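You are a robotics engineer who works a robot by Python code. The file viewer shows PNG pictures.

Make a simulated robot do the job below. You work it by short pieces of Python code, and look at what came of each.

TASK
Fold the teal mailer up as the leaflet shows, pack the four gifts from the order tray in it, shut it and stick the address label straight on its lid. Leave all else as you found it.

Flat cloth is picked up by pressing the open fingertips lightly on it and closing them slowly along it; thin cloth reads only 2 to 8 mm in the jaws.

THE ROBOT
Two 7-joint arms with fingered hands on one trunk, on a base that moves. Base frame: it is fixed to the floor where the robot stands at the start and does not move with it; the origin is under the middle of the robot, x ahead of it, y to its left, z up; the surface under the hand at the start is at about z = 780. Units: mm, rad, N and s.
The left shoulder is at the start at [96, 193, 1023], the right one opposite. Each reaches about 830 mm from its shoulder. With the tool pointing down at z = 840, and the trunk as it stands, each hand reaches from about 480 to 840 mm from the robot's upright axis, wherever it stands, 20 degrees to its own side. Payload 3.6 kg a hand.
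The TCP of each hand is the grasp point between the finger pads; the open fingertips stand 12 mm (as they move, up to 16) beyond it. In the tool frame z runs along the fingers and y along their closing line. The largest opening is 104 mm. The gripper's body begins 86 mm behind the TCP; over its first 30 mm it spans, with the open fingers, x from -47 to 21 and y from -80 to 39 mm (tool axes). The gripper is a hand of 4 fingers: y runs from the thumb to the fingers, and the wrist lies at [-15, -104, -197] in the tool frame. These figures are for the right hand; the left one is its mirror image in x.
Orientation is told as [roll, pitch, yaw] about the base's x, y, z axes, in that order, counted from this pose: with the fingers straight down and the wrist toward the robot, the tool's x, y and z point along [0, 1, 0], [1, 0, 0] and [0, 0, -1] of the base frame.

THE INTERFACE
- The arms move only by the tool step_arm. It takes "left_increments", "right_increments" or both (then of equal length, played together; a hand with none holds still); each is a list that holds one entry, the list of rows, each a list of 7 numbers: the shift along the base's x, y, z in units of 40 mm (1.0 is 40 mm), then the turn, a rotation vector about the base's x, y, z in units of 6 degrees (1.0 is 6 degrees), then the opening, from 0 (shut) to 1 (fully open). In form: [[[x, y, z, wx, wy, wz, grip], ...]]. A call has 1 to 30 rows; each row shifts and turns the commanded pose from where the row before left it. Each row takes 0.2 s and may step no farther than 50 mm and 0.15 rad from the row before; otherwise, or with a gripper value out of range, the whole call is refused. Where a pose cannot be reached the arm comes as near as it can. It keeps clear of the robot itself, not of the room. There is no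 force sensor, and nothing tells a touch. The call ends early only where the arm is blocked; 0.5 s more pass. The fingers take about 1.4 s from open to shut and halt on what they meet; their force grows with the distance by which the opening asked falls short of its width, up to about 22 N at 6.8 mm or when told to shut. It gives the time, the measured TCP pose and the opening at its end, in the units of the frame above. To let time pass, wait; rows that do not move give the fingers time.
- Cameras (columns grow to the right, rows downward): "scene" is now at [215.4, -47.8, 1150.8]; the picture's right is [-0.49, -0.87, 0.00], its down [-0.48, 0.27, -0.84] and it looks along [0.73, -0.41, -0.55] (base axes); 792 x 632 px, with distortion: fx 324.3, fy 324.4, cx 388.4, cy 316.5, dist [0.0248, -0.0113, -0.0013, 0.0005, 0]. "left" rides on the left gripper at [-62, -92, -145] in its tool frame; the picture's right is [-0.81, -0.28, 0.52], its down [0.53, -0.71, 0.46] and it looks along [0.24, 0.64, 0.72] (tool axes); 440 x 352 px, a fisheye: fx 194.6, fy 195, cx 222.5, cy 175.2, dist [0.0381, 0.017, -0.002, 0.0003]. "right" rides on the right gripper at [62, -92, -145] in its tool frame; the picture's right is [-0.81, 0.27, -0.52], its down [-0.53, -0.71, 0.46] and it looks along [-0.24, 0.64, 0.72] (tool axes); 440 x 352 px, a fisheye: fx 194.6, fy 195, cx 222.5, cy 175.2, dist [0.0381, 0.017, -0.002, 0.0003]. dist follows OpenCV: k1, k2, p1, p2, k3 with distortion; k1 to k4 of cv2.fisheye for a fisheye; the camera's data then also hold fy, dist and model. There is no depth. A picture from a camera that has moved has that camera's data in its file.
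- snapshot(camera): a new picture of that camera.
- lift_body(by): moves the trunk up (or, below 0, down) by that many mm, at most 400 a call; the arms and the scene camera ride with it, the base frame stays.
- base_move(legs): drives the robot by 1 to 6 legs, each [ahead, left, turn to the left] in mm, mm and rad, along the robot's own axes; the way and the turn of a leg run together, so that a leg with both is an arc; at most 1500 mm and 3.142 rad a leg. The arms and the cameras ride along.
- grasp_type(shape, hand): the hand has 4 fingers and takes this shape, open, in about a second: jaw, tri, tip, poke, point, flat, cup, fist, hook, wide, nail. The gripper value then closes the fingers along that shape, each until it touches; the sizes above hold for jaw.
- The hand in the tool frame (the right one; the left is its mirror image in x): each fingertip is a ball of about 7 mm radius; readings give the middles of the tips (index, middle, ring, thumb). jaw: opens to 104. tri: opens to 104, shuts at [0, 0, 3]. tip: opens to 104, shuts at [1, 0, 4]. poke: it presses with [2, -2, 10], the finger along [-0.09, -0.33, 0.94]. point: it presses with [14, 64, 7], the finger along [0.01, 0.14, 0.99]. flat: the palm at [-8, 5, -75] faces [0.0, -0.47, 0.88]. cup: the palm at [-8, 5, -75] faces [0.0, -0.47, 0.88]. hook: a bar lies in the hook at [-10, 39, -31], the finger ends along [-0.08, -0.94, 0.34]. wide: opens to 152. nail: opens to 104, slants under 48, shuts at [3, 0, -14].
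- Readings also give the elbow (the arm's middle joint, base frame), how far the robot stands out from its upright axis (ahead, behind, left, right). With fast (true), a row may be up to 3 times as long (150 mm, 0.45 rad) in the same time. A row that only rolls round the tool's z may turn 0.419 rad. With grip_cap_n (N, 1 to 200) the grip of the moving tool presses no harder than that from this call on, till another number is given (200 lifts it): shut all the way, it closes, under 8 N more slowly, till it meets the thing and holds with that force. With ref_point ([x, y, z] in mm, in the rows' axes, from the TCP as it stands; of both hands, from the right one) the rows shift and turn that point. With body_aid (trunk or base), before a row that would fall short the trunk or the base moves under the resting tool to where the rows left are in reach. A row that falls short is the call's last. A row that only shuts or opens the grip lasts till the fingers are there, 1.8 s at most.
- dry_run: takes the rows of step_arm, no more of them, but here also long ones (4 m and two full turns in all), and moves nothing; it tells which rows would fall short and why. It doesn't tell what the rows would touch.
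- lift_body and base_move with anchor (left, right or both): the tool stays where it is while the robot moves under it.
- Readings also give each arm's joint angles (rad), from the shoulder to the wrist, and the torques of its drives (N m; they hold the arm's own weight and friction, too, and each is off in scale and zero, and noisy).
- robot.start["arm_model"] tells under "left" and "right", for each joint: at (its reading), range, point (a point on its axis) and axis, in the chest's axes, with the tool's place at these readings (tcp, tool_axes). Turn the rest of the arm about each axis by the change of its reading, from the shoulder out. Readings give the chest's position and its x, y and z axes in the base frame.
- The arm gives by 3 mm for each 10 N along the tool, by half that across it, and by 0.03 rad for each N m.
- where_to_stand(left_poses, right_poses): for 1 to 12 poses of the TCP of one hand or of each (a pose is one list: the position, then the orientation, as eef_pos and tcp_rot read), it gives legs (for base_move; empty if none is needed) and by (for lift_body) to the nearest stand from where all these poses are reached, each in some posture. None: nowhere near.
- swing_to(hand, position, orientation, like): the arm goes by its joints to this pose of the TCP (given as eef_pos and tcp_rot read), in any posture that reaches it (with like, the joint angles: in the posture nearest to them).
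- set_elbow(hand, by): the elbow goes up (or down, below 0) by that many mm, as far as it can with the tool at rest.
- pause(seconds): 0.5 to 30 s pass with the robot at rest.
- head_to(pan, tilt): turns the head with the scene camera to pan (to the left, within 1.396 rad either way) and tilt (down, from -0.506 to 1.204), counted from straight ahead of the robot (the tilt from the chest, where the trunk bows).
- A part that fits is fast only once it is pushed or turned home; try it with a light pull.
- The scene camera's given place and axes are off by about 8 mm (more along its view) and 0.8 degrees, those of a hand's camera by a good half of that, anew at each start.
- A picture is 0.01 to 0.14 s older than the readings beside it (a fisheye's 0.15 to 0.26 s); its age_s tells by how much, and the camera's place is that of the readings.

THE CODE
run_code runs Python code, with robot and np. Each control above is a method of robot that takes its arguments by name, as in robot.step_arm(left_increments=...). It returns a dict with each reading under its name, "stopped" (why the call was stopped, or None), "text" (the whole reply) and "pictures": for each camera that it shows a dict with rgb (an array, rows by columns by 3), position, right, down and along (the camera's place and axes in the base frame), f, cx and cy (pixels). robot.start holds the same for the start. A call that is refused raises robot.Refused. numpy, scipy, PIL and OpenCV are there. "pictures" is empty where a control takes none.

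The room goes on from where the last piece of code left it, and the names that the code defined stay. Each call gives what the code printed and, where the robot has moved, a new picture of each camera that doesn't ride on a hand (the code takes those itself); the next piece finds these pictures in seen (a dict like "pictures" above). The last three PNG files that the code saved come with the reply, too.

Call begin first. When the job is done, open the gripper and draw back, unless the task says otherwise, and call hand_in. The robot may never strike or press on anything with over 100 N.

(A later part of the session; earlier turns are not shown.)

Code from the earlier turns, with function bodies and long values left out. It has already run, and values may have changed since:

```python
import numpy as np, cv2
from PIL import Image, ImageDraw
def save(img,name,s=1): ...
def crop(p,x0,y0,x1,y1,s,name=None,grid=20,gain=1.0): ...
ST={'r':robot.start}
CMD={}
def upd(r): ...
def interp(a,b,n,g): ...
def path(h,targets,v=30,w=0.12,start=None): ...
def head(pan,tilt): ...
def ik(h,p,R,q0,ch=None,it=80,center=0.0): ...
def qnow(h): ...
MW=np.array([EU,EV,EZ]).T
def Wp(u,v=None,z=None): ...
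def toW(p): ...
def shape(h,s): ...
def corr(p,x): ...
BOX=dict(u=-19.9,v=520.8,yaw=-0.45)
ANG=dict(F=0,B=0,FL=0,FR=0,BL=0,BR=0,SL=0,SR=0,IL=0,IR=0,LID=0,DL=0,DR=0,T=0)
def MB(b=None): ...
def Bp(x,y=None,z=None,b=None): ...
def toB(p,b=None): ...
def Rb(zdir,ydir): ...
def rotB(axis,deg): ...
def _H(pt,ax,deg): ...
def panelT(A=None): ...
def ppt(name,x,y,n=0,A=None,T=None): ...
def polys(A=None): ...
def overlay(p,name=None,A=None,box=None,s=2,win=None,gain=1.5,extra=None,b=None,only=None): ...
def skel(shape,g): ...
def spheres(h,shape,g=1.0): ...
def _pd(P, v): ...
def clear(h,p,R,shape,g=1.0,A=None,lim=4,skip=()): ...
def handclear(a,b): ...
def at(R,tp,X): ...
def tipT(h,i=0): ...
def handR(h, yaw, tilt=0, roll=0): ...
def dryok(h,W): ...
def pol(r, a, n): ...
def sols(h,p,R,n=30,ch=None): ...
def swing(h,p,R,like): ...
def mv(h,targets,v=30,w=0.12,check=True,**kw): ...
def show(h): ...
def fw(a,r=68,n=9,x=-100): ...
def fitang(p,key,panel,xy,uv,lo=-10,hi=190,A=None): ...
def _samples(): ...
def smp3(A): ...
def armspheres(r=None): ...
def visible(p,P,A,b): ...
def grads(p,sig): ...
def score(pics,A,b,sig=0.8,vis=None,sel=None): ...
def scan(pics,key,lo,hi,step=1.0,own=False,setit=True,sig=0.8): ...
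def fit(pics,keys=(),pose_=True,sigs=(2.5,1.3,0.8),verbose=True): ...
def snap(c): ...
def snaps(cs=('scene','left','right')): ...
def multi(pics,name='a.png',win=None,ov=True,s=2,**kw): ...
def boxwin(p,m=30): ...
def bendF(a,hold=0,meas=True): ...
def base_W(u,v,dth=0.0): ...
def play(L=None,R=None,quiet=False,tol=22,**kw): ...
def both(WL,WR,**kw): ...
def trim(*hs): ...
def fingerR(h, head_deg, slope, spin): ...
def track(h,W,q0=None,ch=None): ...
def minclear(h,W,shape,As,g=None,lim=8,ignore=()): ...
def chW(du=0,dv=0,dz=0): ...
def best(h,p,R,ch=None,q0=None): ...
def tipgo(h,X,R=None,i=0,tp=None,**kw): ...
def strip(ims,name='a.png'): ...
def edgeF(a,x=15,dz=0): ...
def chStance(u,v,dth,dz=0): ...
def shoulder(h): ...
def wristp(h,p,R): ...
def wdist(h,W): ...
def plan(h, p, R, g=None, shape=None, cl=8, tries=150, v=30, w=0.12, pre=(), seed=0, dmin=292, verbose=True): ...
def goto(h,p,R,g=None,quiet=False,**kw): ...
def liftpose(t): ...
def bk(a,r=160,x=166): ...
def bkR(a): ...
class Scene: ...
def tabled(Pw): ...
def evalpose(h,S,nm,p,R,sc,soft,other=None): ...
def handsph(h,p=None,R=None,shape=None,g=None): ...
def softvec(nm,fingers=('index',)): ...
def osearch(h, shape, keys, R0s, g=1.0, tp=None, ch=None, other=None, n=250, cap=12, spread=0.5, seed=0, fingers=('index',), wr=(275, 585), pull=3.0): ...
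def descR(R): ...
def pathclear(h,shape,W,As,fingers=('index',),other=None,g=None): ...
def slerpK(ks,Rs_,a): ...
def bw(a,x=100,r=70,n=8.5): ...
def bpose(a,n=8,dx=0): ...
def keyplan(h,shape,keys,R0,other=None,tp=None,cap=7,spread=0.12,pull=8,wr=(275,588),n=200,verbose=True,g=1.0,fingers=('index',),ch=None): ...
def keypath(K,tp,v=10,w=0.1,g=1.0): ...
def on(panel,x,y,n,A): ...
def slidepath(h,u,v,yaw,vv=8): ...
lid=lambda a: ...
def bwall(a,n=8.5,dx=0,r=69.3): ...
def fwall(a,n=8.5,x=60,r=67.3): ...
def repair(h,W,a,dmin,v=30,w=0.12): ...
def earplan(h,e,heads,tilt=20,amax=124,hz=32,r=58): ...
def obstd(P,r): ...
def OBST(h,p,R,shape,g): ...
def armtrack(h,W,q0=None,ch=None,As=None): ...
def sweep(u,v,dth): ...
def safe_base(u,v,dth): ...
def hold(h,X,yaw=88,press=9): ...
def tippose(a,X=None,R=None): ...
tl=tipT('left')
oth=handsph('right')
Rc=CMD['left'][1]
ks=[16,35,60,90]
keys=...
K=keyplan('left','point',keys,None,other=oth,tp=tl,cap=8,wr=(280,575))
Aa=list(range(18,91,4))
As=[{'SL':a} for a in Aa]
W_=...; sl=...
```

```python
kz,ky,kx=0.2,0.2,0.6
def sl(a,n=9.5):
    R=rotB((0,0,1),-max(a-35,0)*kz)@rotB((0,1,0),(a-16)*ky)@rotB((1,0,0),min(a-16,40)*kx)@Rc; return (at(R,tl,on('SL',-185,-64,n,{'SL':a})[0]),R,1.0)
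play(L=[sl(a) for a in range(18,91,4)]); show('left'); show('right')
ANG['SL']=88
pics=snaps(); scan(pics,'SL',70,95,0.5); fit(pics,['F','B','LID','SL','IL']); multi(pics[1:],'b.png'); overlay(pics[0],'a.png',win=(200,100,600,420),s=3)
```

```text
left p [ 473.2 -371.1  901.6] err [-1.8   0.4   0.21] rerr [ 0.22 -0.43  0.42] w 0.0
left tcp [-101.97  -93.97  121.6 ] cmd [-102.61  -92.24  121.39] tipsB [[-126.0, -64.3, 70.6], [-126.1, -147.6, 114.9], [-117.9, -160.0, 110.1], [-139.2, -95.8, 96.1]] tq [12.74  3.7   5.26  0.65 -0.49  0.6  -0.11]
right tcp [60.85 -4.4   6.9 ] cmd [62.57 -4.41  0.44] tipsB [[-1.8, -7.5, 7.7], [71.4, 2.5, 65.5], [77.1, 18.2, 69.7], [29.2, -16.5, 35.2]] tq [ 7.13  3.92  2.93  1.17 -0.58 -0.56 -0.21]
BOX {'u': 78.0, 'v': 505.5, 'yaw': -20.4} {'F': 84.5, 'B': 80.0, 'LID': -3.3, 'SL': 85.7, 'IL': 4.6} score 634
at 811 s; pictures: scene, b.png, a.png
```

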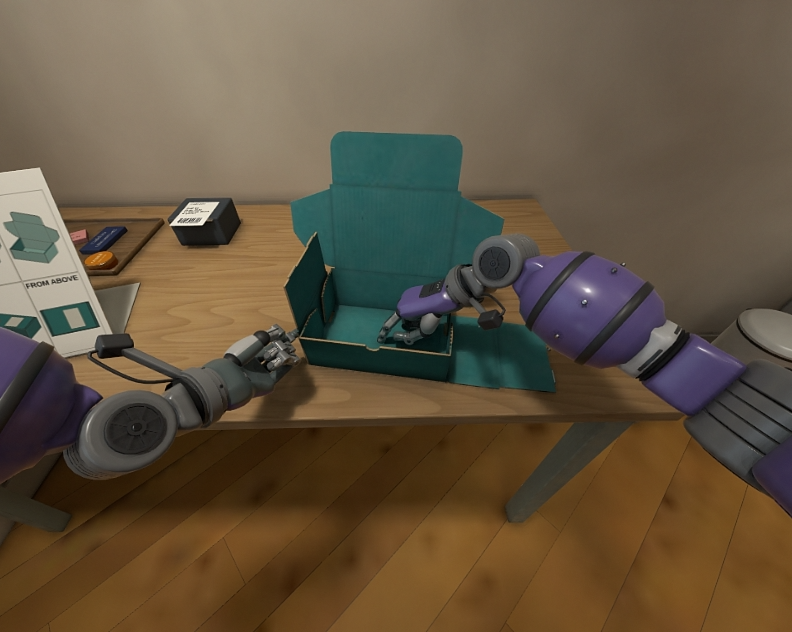

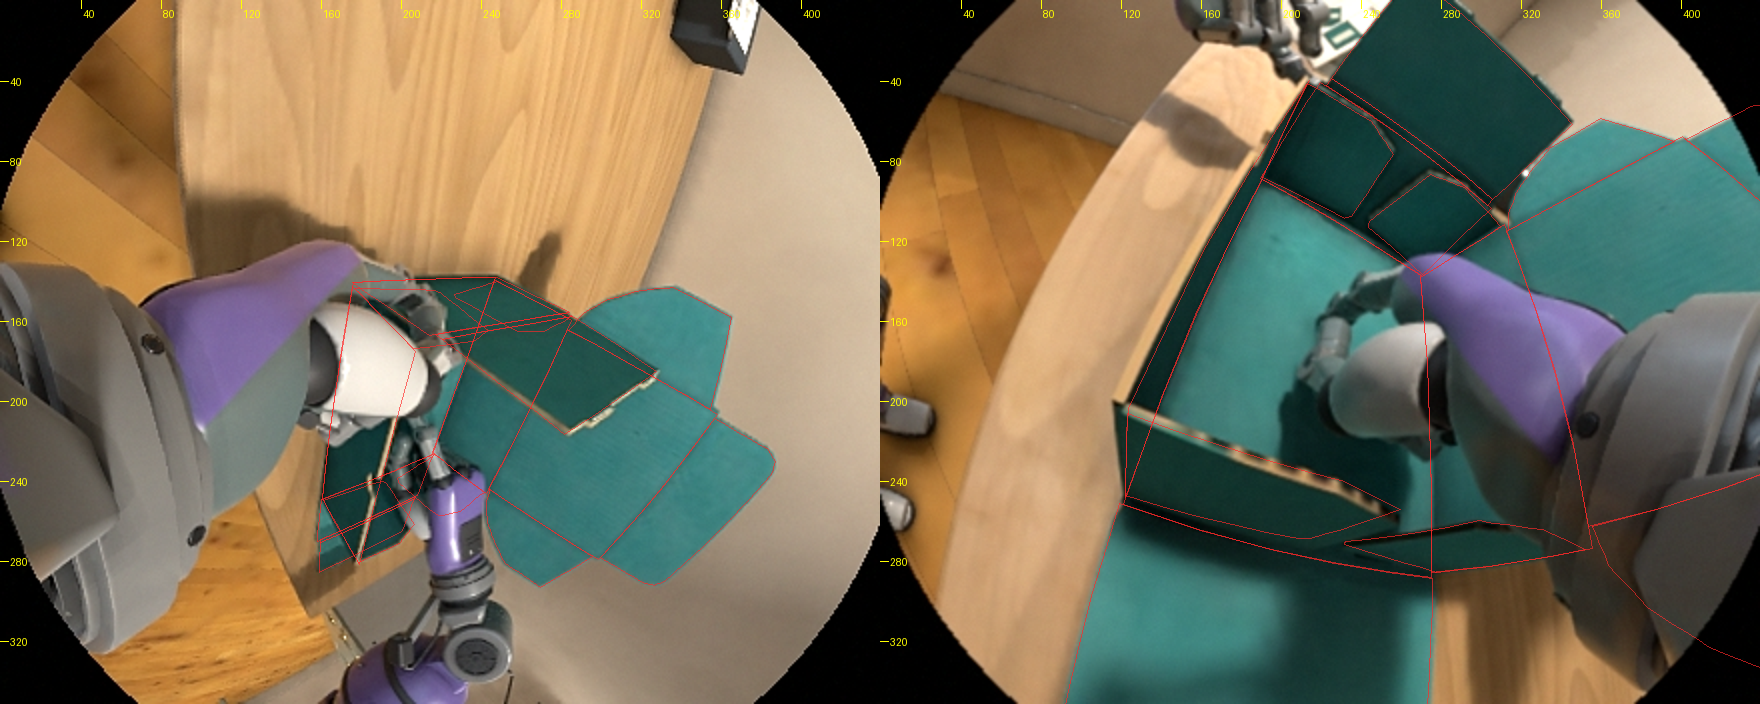

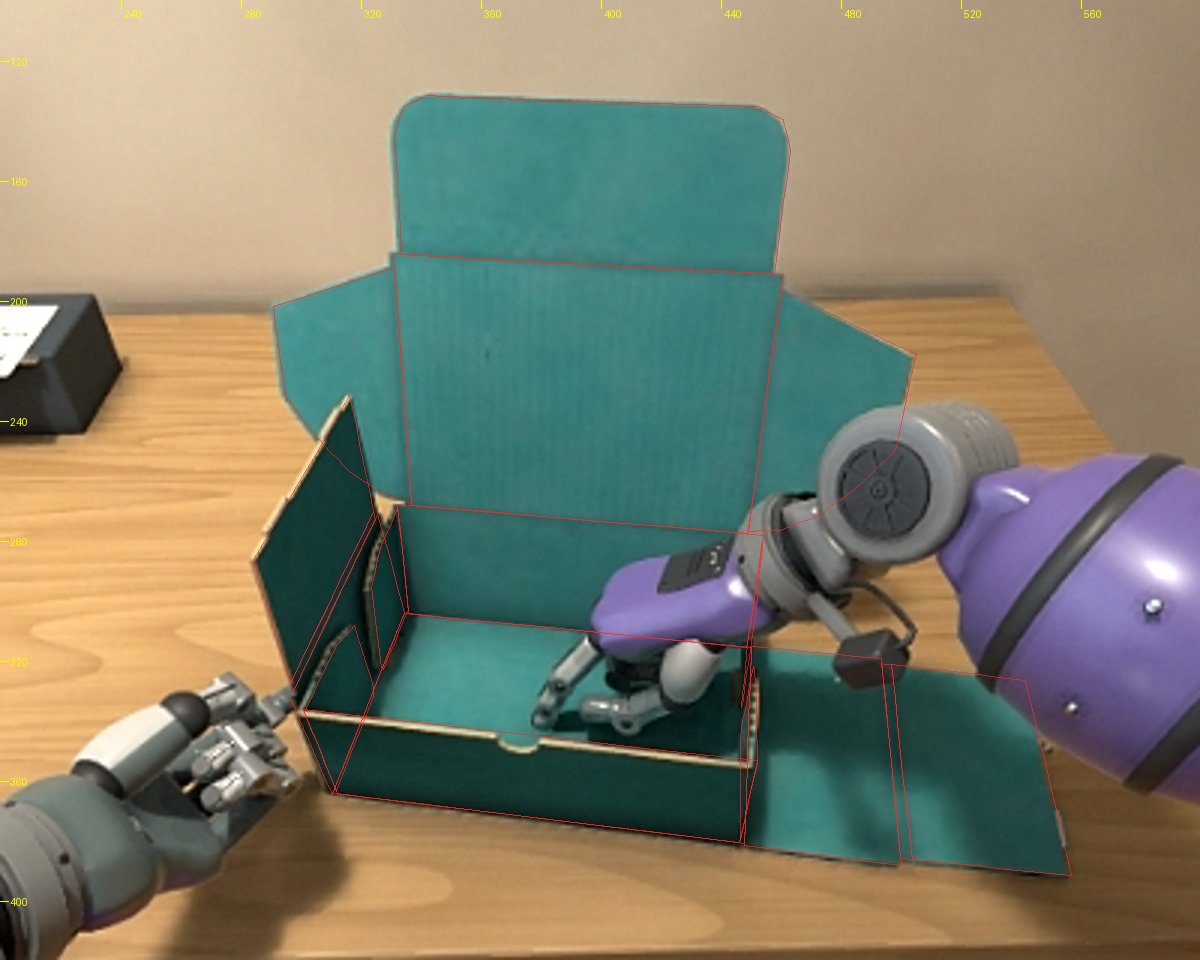

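```python
robot.pause(seconds=30)
mv('left',[sl(a) for a in range(86,49,-6)],v=8,quiet=True); trim('left')
mv('left',[(CMD['left'][0]+MB()@np.array([-25,-35,0]),None)],v=12,quiet=True); trim('left')
ANG.update(SL=62,IL=0)
pics=snaps(); scan(pics,'SL',45,85,0.5); fit(pics,['F','B','LID','SL','IL'])
Rm=fingerR('left',55,35,90); R1=handR('left',80,25)
W_=path('left',[(at(Rm,tl,Bp(-270,-110,130)),Rm),(at(R1,tl,Bp(-290,-40,150)),R1)],w=0.14)
print(dryok('left',W_),wdist('left',W_).round(),minclear('left',W_,'point',ANG),armtrack('left',W_),min(OBST('left',w[0],w[1],'jaw',1) for w in W_))
```

```text
BOX {'u': 76.4, 'v': 506.2, 'yaw': -20.6} {'F': 83.6, 'B': 81.2, 'LID': -5.8, 'SL': 63.0, 'IL': 4.0} score 622
left hand would fall short: row 23, 24, 25, 26 (row 23: joint 1, 2 at its end (1 is at the shoulder); short by 12.0 mm and 0.122 rad; no clear posture reaches the last pose from here; it does with the base 71.0 mm ahead and 71.0 to the left and the trunk moved by -150.0; with body_aid the robot looks for a place from which the rows are in reach)
left fingertips at the last pose, as now bent (base frame): [[621.0, -242.0, 929.0], [676.0, -172.0, 951.0], [692.0, -174.0, 955.0], [632.0, -205.0, 939.0]] [334. 338. 342. 346. 350. 354. 357. 361. 363. 365. 367. 368. 393. 418. 443. 468. 493. 518. 542. 565. 587. 608. 628. 646. 663. 679.] {} {'err': 68.6, 'margin': 0.02, 'q6': 1.65, 'forearm': (154, 0, 'table'), 'leaflet': 89, 'q': array([-1.13,  2.55,  1.13,  0.28, -0.15,  1.65,  1.14])} 24.202573039656386
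at 845 s; pictures: scene
```

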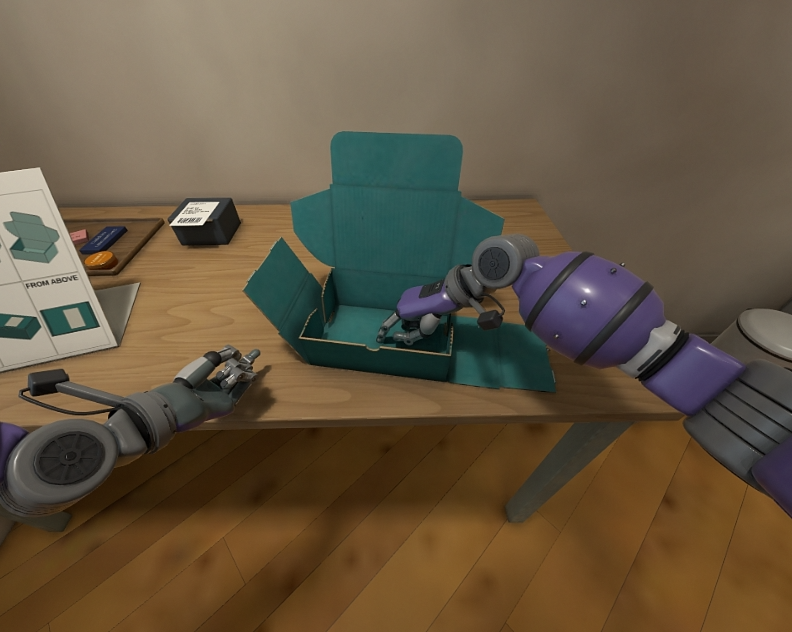

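```python
R1=handR('left',25,10); P1=Wp(-250,330,190)
mv('left',[(CMD['left'][0]+MW@np.array([-60,0,70]),None)],quiet=True); trim('left')
q,e,er,P=ik('left',P1,R1,[1.5,0.9,-1.0,2.1,1.0,-1.4,0.3],center=0.1); print(q,e,er,toW(P[3]),wdist('left',[(P1,R1)]))
P1=Wp(-290,380,200); q,e,er,P=ik('left',P1,R1,[1.5,0.9,-1.0,2.1,1.0,-1.4,0.3],center=0.1); print(q,e,er,toW(P[3]),wdist('left',[(P1,R1)]))
W_=path('left',[(at(fingerR('left',40,35,90),tl,Wp(-230,450,200)),fingerR('left',40,35,90)),(P1,R1)],w=0.14)
print(dryok('left',W_),wdist('left',W_).round(),minclear('left',W_,'point',ANG),armtrack('left',W_),toB(CMD['left'][0]))
```

```text
[ 1.35  1.89 -0.93  2.37  1.89 -0.56 -0.29] 2.8715982616544262e-05 1.3151229172235623e-05 [-503.54    0.84  422.74] [281.27]
[ 1.36  1.77 -0.87  2.12  2.02 -0.71 -0.48] 5.041969914656371e-05 2.589604945513403e-05 [-507.61   27.76  399.31] [345.55]
every row is in reach [309. 307. 304. 301. 297. 293. 289. 284. 279. 274. 268. 262. 273. 283. 294. 303. 312. 320. 327. 333. 338. 343. 346.] {} {'err': 0.0, 'margin': 0.07, 'q6': 0.56, 'forearm': (225, 0, 'table'), 'leaflet': 348, 'q': array([ 0.49,  2.32, -0.48,  2.12,  0.32,  0.4 ,  1.42])} [-226.36 -142.53  176.5 ]
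at 846 s; pictures: scene
```

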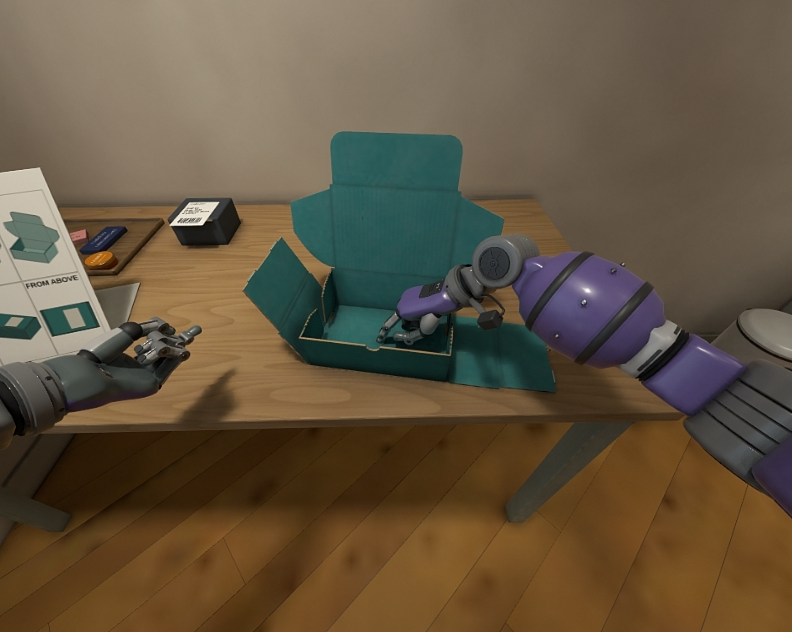

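```python
play(L=W_); trim('left'); print(qnow('left'),toW(ST['r']['left_elbow']))
for o in sols('left',P1,R1,n=40)[:8]: print(o)
```

```text
left p [ 451.  -123.9  977.6] err [ 0.68  1.58 -2.4 ] rerr [ 0.18 -0.22  0.02] w 96.2
[ 0.42  2.4  -0.5   2.12  0.6   0.43  1.18] [-413.42   87.89  573.6 ]
(array([-0.52,  1.41,  1.17,  2.12,  1.83, -0.93, -0.36]), 0.38961839230230355, array([-510.39,   31.14,  334.67]))
(array([-0.09,  1.35,  0.82,  2.12,  1.76, -1.03, -0.34]), 0.389566193949769, array([-506.95,   35.5 ,  307.14]))
(array([ 0.63,  0.93,  0.47,  2.12,  1.49, -1.57, -0.3 ]), 0.3894607037255624, array([-450.38,   84.58,  184.08]))
(array([ 0.92,  1.92, -0.56,  2.12,  2.26, -0.54, -0.66]), 0.3894145110911218, array([-496.28,   33.23,  452.11]))
(array([ 1.63,  1.74, -1.09,  2.12,  1.96, -0.77, -0.44]), 0.3893354885005311, array([-510.37,   27.95,  381.6 ]))
(array([ 2.42,  1.73, -1.79,  2.12,  1.85, -0.9 , -0.38]), 0.3893286837614678, array([-511.  ,   30.03,  344.53]))
(array([ 0.83,  1.98, -0.52,  2.12, -0.76,  0.49,  2.39]), 0.3891164180286908, array([-489.7 ,   36.72,  470.12]))
(array([ 0.63,  2.16, -0.47,  2.12, -0.24,  0.39,  1.94]), 0.38911497884847, array([-462.97,   52.45,  520.59]))
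at 851 s; pictures: scene
```

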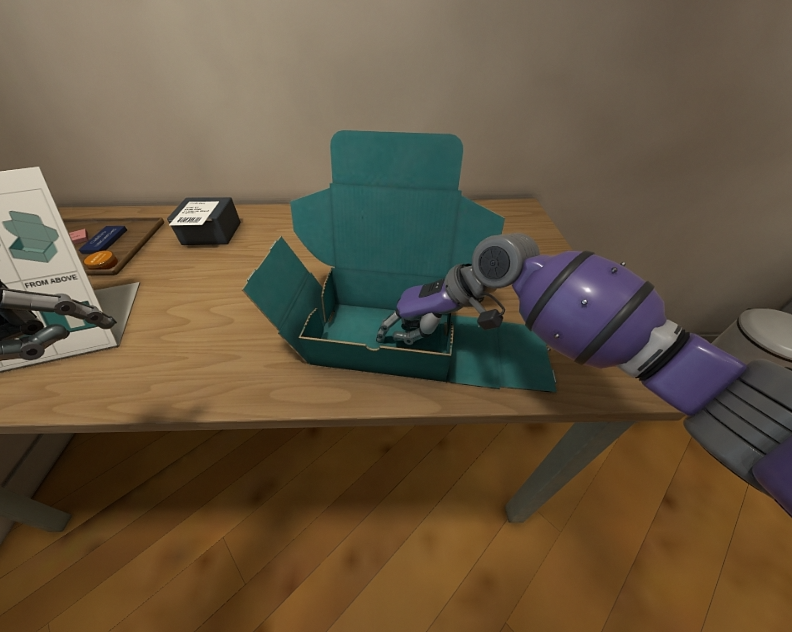

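```python
r=upd(robot.set_elbow(hand='left',by=-195)); trim('left'); print(qnow('left'),toW(r['left_elbow']))
shape('left','jaw')
mv('right',[(CMD['right'][0]+[0,0,25],None)],v=8,quiet=True); trim('right')
mv('right',[(CMD['right'][0]+[0,0,110],None)],quiet=True)
goto('right',Bp(200,-110,190),handR('right',60,0),quiet=True)
print(sweep(-50,40,-0.55))
```

```text
[ 1.49  1.76 -0.98  2.12 -1.16  0.73  2.69] [-508.57   28.74  389.6 ]
{'left': (41, 160), 'right': (86, 543)}
at 860 s; pictures: scene
```

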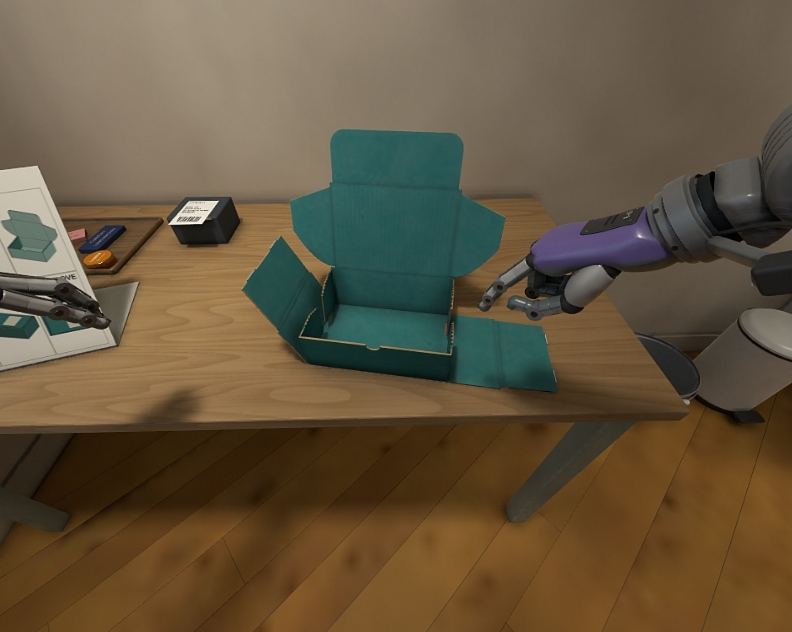

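```python
safe_base(-50,40,-0.55); head(0.25,0.9)
pics=snaps(); fit(pics,['F','FL','B','BL','LID','SL','IL'])
RHp=handR('right',80,0); tr=tipT('right')
goto('right',at(RHp,tr,Bp(2,-8,130)),RHp,quiet=True); tr=tipT('right')
tipgo('right',Bp(2,-8,30),tp=tr,v=20,quiet=True); tipgo('right',Bp(2,-8,0),tp=tr,v=5,quiet=True); show('right')
def rollkeys(h,r=56,n=10):
    s=1 if h=='right' else -1; N='R' if h=='right' else 'L'; out=[]
    for S,I,tilt,th in [(63,4,12,None),(75,12,12,None),(88,24,12,None),(89,45,10,None),(89,70,6,None),(89,90,3,-18),(89,105,0,-7),(89,120,0,-1),(89,135,0,0),(89,150,0,0),(89,165,0,0),(89,178,0,0)]:
        A={'S'+N:S,'I'+N:I}; F=ppt('I'+N,s*(207.7+r),0,-n,A=A)
        d=118.0 if th is None else min(118.0,abs(s*(128.5-th)-F[0])); g=(d-14)/104; R=handR(h,90,tilt)
        out.append((at(R,[-11*s,d/2,4],Bp(F)),R,g,A))
    return out
def rollpath(h,K,v=8):
    W=[];As=[]
    for a,b in zip(K[:-1],K[1:]):
        n=max(1,int(np.ceil(np.linalg.norm(b[0]-a[0])/v)))
        if abs(b[2]-a[2])>1e-3: n=max(1,min(n,int(abs(b[2]-a[2])*104/3.5)))
        for k,(p,R,_) in enumerate(interp(a[:2],b[:2],n,1)):
            t=(k+1)/n; W.append((p,R,a[2]+(b[2]-a[2])*t)); As.append({q:a[3][q]*(1-t)+b[3][q]*t for q in a[3]})
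    return W,As
KL=rollkeys('left'); Wr,As=rollpath('left',KL)
for k in KL: print(toB(k[0]).round(),round(k[2],2),k[3],pathclear('left','jaw',[k[:3]],k[3],fingers=('index','middle','ring','thumb'),other=handsph('right'))[0])
print(len(Wr),armtrack('left',Wr,As=As),wdist('left',Wr).round()[::5],min(OBST('left',w[0],w[1],'jaw',1) for w in Wr))
```

```text
sweep {'left': (41, 160), 'right': (86, 543)}
base None [63.3, -290.1, -0.759]
BOX {'u': 76.4, 'v': 505.4, 'yaw': -20.7} {'F': 82.4, 'FL': 91.5, 'B': 81.2, 'BL': 91.9, 'LID': -6.2, 'SL': 63.1, 'IL': 4.9} score 841
right tcp [66.45 -5.16  5.2 ] cmd [65.89 -6.04  0.31] tipsB [[1.4, -8.1, 7.7], [76.3, 2.0, 63.9], [82.0, 17.6, 68.2], [34.5, -17.2, 33.2]] tq [ 8.51 -1.36  4.11  1.92 -0.09 -0.06 -0.16]
[-248.  -11.  120.] 1.0 {'SL': 63, 'IL': 4} (-0.0, 0, 'middle1', 'IL')
[-212.  -11.  135.] 1.0 {'SL': 75, 'IL': 12} (8.9, 0, 'middle2', 'IL')
[-167.  -11.  138.] 1.0 {'SL': 88, 'IL': 24} (15.6, 0, 'middle2', 'IL')
[-145.  -11.  131.] 1.0 {'SL': 89, 'IL': 45} (19.6, 0, 'middle2', 'IL')
[-127.  -11.  117.] 1.0 {'SL': 89, 'IL': 70} (21.5, 0, 'middle2', 'IL')
[-103.  -11.  101.] 0.7 {'SL': 89, 'IL': 90} (21.1, 0, 'middle2', 'IL')
[-97. -11.  88.] 0.61 {'SL': 89, 'IL': 105} (21.7, 0, 'middle2', 'IL')
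[-95. -11.  73.] 0.53 {'SL': 89, 'IL': 120} (18.8, 0, 'thumb2', 'SL')
[-98. -11.  59.] 0.46 {'SL': 89, 'IL': 135} (16.5, 0, 'thumb1', 'PL')
[-103.  -11.   47.] 0.36 {'SL': 89, 'IL': 150} (15.9, 0, 'thumb1', 'SL')
[-109.  -11.   38.] 0.25 {'SL': 89, 'IL': 165} (15.2, 0, 'thumb0', 'PL')
[-115.  -11.   33.] 0.13 {'SL': 89, 'IL': 178} (12.6, 0, 'index1', 'IL')
32 {'err': 0.0, 'margin': 0.59, 'q6': 1.27, 'forearm': (69, 30, 'DL'), 'leaflet': 108, 'q': array([ 1.51,  1.27, -1.27,  1.85, -1.25,  0.96,  2.11])} [460. 440. 422. 404. 393. 396. 405.] 111.90420392881978
at 874 s; pictures: scene
```

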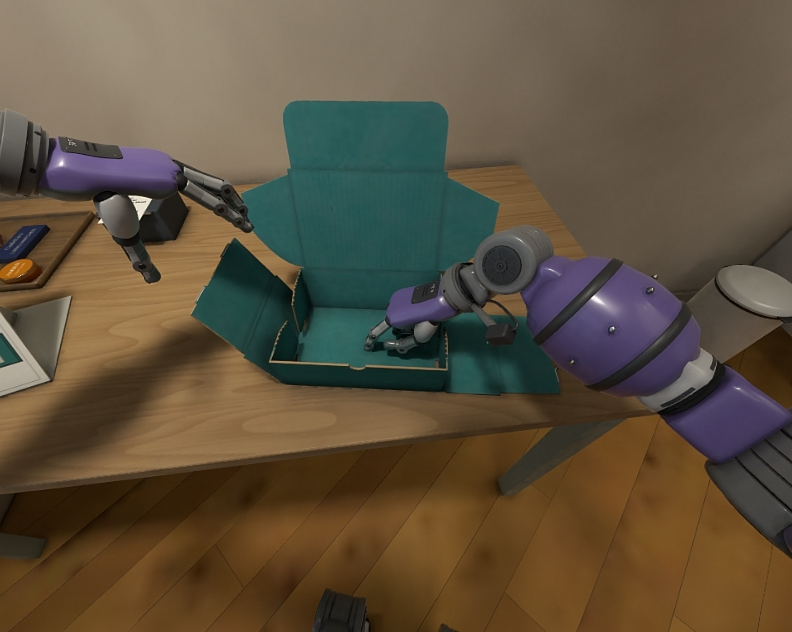

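```python
import inspect
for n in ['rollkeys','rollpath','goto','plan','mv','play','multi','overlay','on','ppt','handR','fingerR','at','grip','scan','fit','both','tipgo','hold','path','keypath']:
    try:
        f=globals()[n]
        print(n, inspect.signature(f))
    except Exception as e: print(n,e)
print(BOX, ANG)
show()
for k in KL: print(k if not hasattr(k,'__len__') else [np.round(x,2) if isinstance(x,np.ndarray) and x.ndim==1 else (x if not isinstance(x,(np.ndarray,dict)) else '..') for x in k])
P=snaps()
multi(P,'m.png')
```

```text
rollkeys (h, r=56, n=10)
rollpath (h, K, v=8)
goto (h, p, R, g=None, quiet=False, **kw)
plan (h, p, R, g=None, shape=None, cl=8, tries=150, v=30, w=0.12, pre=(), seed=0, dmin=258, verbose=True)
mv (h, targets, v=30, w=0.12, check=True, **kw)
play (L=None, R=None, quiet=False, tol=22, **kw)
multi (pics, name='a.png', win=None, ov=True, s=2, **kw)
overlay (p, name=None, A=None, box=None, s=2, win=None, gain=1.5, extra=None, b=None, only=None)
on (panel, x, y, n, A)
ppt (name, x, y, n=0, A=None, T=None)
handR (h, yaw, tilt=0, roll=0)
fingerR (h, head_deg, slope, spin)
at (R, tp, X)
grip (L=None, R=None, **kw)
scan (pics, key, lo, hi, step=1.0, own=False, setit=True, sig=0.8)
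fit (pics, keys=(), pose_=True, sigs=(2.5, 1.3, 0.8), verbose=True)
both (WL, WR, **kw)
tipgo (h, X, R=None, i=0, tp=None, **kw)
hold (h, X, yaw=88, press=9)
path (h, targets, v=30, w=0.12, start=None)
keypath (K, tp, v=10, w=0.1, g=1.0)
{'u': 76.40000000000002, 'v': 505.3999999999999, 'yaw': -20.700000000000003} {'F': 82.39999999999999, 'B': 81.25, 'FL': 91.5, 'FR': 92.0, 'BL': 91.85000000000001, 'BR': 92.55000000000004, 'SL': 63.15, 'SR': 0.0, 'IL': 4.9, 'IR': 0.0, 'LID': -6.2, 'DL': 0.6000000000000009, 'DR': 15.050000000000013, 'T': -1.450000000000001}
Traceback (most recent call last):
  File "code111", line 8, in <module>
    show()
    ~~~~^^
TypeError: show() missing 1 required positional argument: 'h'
at 874 s; pictures: none, as the robot has not moved
```

```python
show('left');show('right')
for k in KL: print([np.round(x,2) if isinstance(x,np.ndarray) and x.ndim==1 else (x if not isinstance(x,(np.ndarray,dict)) else '..') for x in k])
P=snaps()
multi(P,'m.png')
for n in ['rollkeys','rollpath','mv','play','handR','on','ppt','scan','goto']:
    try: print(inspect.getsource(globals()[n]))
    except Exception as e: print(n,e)
```

```text
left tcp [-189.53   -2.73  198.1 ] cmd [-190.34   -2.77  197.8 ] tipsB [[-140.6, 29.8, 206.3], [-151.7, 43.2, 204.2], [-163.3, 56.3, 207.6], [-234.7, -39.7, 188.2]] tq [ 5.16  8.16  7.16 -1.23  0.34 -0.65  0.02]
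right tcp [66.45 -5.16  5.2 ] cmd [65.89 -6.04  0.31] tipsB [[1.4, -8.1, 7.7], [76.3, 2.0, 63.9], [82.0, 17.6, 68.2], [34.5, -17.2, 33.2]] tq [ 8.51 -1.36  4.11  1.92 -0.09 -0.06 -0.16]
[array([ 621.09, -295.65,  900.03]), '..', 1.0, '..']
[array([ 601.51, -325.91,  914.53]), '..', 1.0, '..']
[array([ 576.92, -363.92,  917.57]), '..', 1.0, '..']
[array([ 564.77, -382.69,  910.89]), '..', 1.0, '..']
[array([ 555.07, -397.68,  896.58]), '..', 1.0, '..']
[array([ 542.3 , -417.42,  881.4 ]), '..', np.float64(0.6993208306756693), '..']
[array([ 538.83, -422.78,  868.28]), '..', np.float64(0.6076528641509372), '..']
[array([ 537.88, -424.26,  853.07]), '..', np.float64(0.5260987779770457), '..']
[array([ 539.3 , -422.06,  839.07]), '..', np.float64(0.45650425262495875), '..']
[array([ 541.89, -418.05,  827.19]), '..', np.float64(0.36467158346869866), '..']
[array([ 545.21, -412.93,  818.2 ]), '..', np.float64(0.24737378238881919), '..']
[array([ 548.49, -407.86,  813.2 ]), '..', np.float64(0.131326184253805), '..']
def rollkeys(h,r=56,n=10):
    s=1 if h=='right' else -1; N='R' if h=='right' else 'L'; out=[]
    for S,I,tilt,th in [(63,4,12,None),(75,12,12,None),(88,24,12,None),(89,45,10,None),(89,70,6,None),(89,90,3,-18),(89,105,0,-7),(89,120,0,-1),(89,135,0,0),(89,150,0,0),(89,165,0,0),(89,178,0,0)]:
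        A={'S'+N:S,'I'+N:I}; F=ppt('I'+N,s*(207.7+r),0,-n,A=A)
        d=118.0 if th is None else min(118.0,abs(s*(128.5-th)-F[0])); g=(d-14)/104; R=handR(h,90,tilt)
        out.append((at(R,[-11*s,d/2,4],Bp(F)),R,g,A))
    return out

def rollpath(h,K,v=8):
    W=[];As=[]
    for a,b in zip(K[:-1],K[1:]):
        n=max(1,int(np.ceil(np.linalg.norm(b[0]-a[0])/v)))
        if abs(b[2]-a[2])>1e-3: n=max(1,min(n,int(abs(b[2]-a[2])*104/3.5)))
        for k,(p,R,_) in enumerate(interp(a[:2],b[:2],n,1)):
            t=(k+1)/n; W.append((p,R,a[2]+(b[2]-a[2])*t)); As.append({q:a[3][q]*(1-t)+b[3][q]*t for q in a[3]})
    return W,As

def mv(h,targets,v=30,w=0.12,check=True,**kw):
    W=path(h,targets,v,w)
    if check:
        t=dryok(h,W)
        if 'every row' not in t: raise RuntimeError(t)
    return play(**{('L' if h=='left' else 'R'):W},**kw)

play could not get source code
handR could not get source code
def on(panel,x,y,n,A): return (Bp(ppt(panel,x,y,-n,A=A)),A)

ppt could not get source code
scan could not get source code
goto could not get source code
at 876 s; pictures: none, as the robot has not moved
```

View /tmp/m.png

```text
The path /tmp/m.png does not exist. Please provide a valid path.
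```

```python
import os
print(os.getcwd(), type(P), list(P.keys()) if isinstance(P,dict) else len(P))
r=multi(P,'m.png'); print(type(r))
print([f for f in os.listdir('.') if f.endswith('.png')][-10:])
```

```text
/workdir/runs/start0 <class 'list'> 3
<class 'NoneType'>
['a.png', 'top.png', 'left.png', 'm.png', 'b.png', 'right.png']
at 876 s; pictures: none, as the robot has not moved
```

View /workdir/runs/start0/m.png

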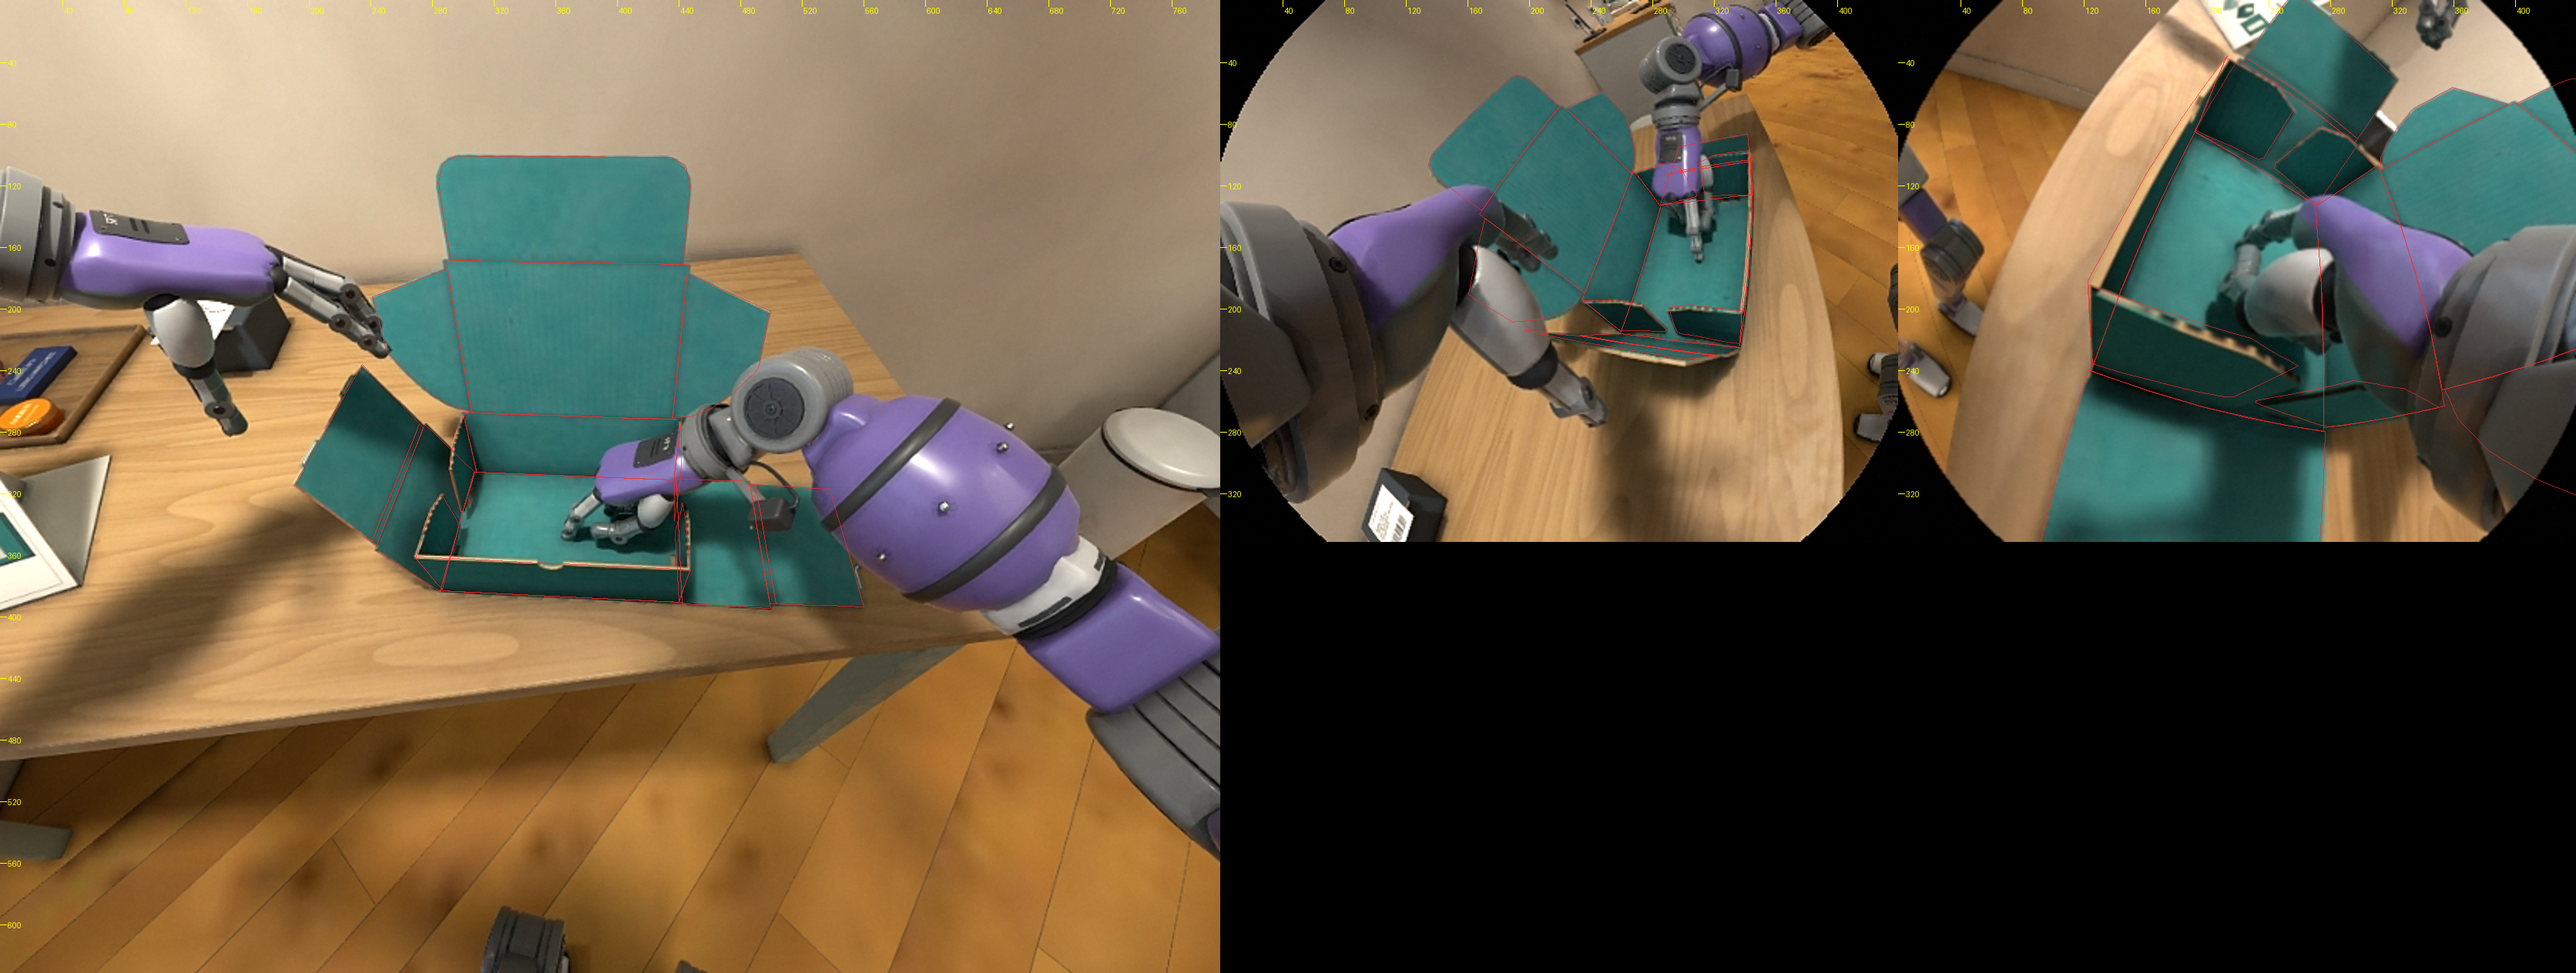

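```python
import time
for f in ['a.png','m.png','b.png']: print(f, os.path.getmtime(f), os.path.getsize(f))
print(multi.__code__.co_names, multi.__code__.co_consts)
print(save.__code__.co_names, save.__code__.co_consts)
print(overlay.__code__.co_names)
print([ (p['rgb'].shape, list(p.keys())) for p in P])
```

```text
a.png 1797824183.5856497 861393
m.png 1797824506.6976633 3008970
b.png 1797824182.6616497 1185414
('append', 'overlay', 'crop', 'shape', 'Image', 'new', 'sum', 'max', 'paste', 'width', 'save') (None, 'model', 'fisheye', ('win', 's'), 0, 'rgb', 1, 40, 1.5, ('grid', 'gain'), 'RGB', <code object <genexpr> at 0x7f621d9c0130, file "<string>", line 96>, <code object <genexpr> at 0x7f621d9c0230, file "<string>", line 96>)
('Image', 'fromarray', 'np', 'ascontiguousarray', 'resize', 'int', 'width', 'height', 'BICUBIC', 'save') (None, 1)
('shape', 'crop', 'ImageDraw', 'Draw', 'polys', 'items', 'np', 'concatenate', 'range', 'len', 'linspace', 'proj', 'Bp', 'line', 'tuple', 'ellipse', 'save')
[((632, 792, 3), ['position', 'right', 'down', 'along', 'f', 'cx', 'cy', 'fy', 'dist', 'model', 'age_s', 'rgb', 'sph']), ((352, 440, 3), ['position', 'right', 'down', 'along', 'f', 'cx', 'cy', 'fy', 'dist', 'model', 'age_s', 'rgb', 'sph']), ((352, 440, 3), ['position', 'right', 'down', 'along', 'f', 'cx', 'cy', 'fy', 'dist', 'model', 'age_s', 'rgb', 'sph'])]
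at 876 s; pictures: none, as the robot has not moved
```

```python
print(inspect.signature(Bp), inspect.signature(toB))
for k in KL:
    R=k[1]; d=14+104*k[2]
    f=toB(k[0]+R@np.array([11,d/2,4])); t=toB(k[0]+R@np.array([0,-d/2,2]))
    print(np.round(toB(k[0])), 'fing',np.round(f),'thumb',np.round(t), round(k[2],2), k[3])
p0=Bp(toB(KL[0][0])+np.array([-25,0,0]))
goto('left',p0,KL[0][1],1.0)
show('left')
P=snaps()
multi(P,'a.png',win=(120,80,600,420),s=2)
```

```text
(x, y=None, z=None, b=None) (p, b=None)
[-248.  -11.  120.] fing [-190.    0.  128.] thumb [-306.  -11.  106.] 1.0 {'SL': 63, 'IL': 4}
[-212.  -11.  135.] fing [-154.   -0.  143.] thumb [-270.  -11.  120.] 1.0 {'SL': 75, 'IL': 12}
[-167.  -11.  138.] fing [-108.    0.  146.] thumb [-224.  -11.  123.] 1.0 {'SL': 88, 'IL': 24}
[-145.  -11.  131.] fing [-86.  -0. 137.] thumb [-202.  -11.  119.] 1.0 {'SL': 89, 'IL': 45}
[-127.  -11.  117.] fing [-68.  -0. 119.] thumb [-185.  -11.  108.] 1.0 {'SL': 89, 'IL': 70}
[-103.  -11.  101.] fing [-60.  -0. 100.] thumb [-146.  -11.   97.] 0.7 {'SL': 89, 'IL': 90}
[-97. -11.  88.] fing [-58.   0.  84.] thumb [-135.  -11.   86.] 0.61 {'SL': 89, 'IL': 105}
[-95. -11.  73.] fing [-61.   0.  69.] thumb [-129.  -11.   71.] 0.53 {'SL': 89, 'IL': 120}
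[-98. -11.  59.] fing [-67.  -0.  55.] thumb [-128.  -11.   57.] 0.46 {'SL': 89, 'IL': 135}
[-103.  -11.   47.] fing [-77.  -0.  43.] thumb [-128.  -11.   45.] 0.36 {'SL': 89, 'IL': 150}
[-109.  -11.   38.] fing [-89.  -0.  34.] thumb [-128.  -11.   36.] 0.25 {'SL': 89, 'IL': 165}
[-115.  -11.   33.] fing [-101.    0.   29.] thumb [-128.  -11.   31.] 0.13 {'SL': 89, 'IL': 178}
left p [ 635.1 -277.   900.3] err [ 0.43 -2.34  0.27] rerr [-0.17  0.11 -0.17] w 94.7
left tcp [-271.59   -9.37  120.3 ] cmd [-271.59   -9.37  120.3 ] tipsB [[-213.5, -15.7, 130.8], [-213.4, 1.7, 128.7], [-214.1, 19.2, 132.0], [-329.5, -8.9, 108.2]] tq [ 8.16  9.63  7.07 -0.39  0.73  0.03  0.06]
at 880 s; pictures: scene
```

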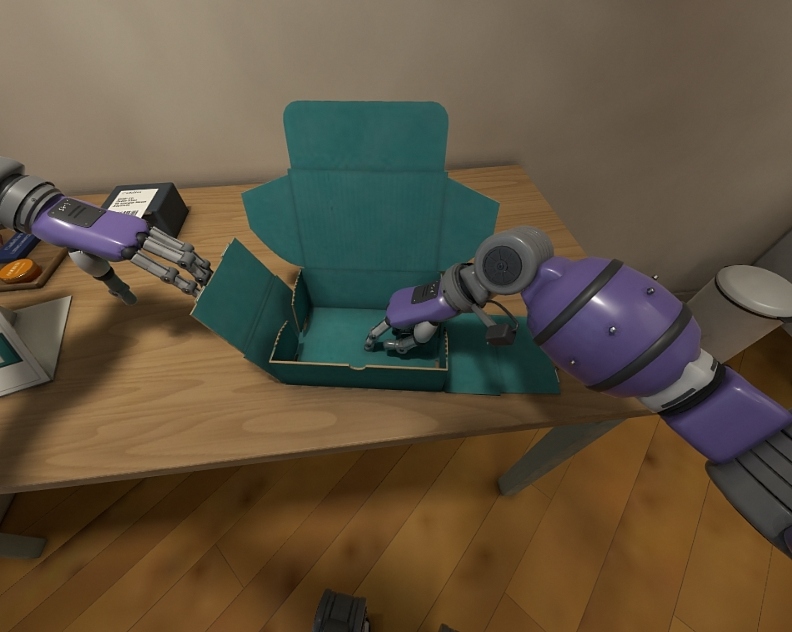

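View /workdir/runs/start0/a.png

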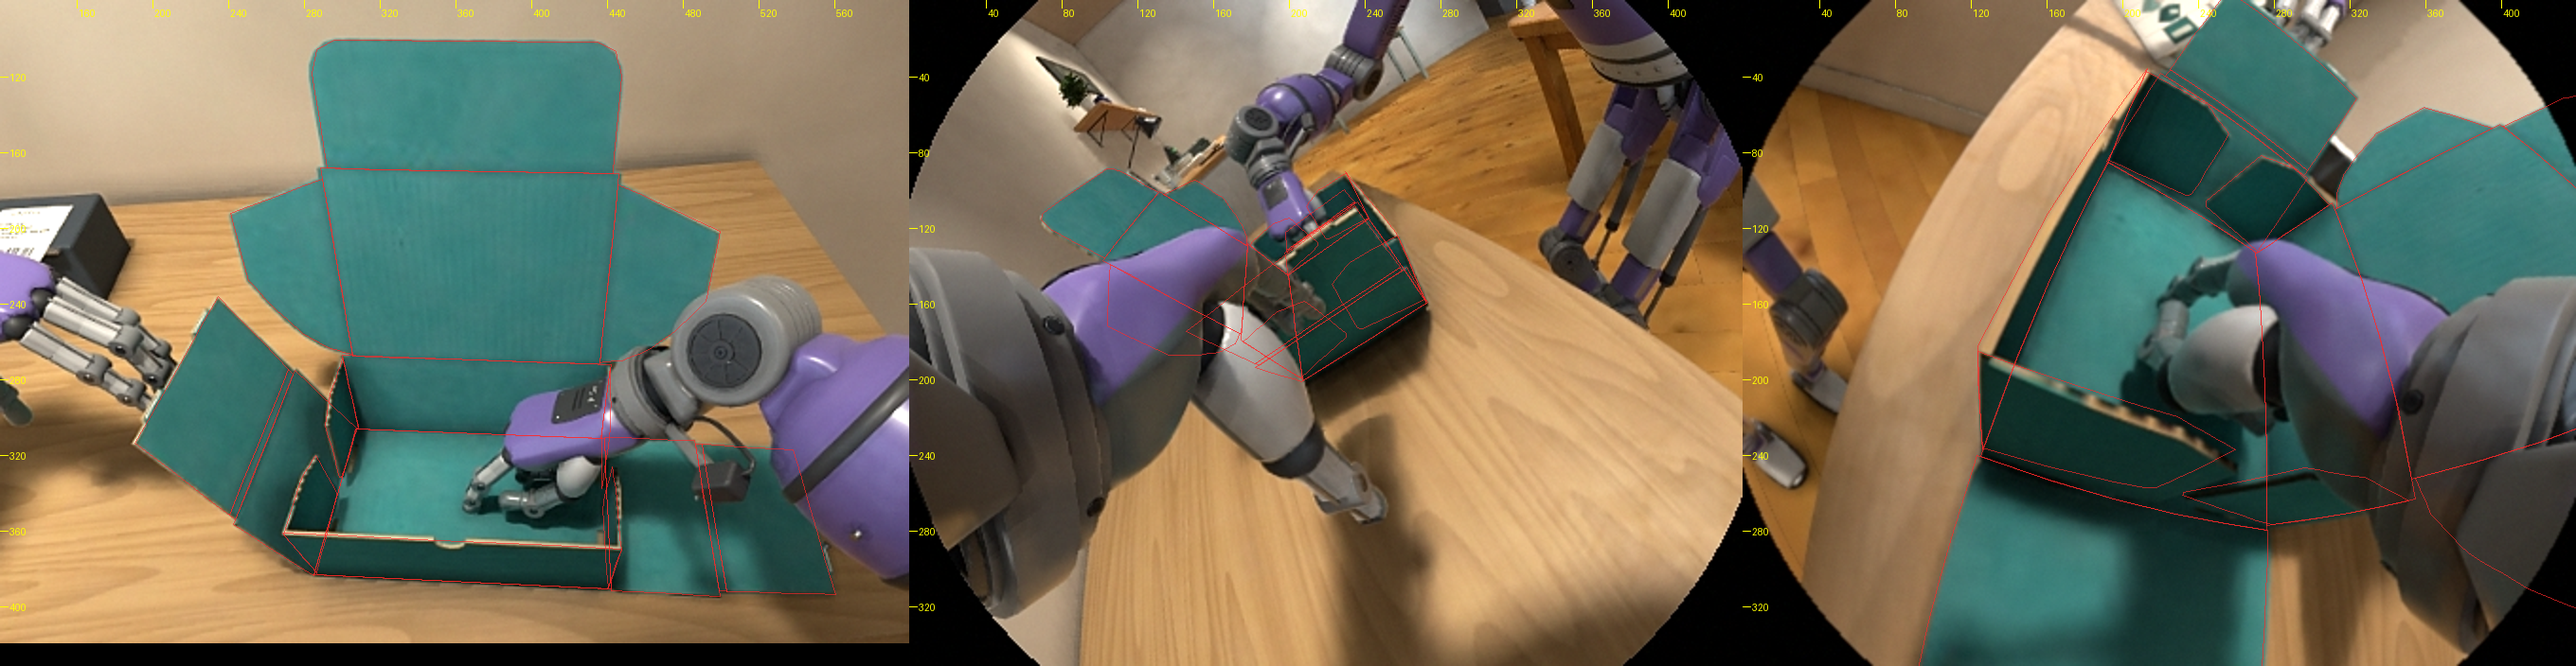

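```python
idx=[i for i,a in enumerate(As) if a['IL']<=70.01][-1]; print(idx,len(Wr))
mv('left',[(KL[0][0],KL[0][1],1.0)],v=9,quiet=True)
play(L=Wr[:idx+1])
show('left'); show('right')
ANG.update(As[idx])
P=snaps()
def m2(P,win=(200,150,520,420),name='a.png',ov=True,s=2.4):
    a=overlay(P[0],None,win=win,s=s) if ov else crop(P[0],*win,s,None,gain=1.5)
    a.save(name)
    ims=[overlay(p,None,s=2) if ov else crop(p,0,0,440,352,2,None,gain=1.5) for p in P[1:]]
    W_=sum(i.width for i in ims); im=Image.new('RGB',(W_,ims[0].height)); x=0
    for i in ims: im.paste(i,(x,0)); x+=i.width
    im.save('b.png')
m2(P)
```

```text
16 32
left p [ 554.8 -395.7  897.4] err [-0.27  1.98  0.82] rerr [-0.04 -0.04  0.3 ] w 95.3
left tcp [-128.31  -12.3   117.4 ] cmd [-126.8   -11.    116.58] tipsB [[-69.4, -18.2, 121.6], [-68.3, 0.4, 119.7], [-70.1, 16.7, 122.9], [-187.2, -12.3, 111.6]] tq [ 9.06  4.98  6.77  0.84  0.61 -0.19  0.05]
right tcp [66.21 -4.6   6.9 ] cmd [65.89 -6.04  0.31] tipsB [[1.2, -7.2, 7.2], [76.2, 2.4, 65.6], [81.8, 18.1, 69.9], [34.3, -16.6, 34.9]] tq [ 8.9  -0.15  3.73  1.59 -0.42 -0.48 -0.15]
Traceback (most recent call last):
  File "code116", line 14, in <module>
    m2(P)
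    ~~^^^
  File "code116", line 8, in m2
    a=overlay(P[0],None,win=win,s=s) if ov else crop(P[0],*win,s,None,gain=1.5)
      ~~~~~~~^^^^^^^^^^^^^^^^^^^^^^^
TypeError: 'float' object cannot be interpreted as an integer
at 887 s; pictures: scene
```

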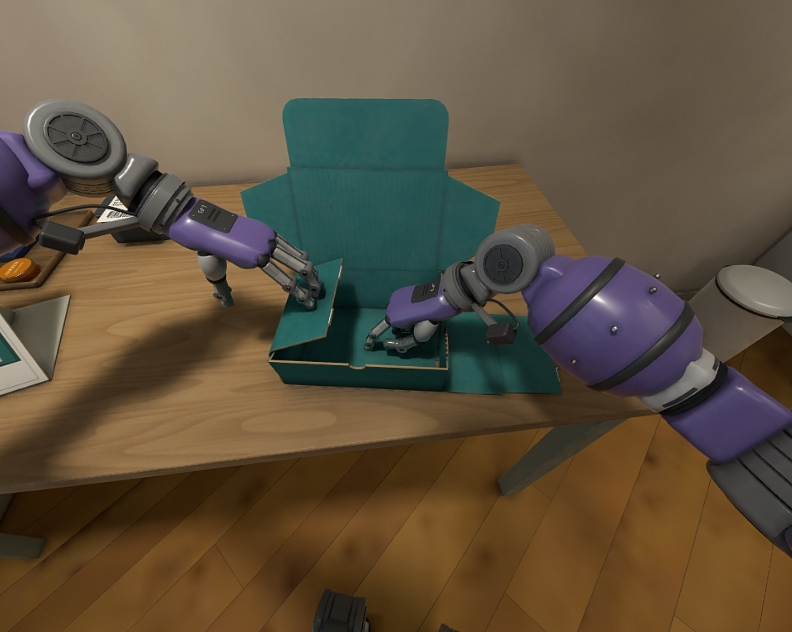

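```python
def m2(P,win=(220,170,500,410),name='a.png',ov=True,s=3):
    a=overlay(P[0],None,win=win,s=s) if ov else crop(P[0],*win,s,None,gain=1.5)
    a.save(name)
    ims=[overlay(p,None,s=2) if ov else crop(p,0,0,440,352,2,None,gain=1.5) for p in P[1:]]
    W_=sum(i.width for i in ims); im=Image.new('RGB',(W_,ims[0].height)); x=0
    for i in ims: im.paste(i,(x,0)); x+=i.width
    im.save('b.png')
m2(P)
```

```text
at 887 s; pictures: a.png, b.png
```

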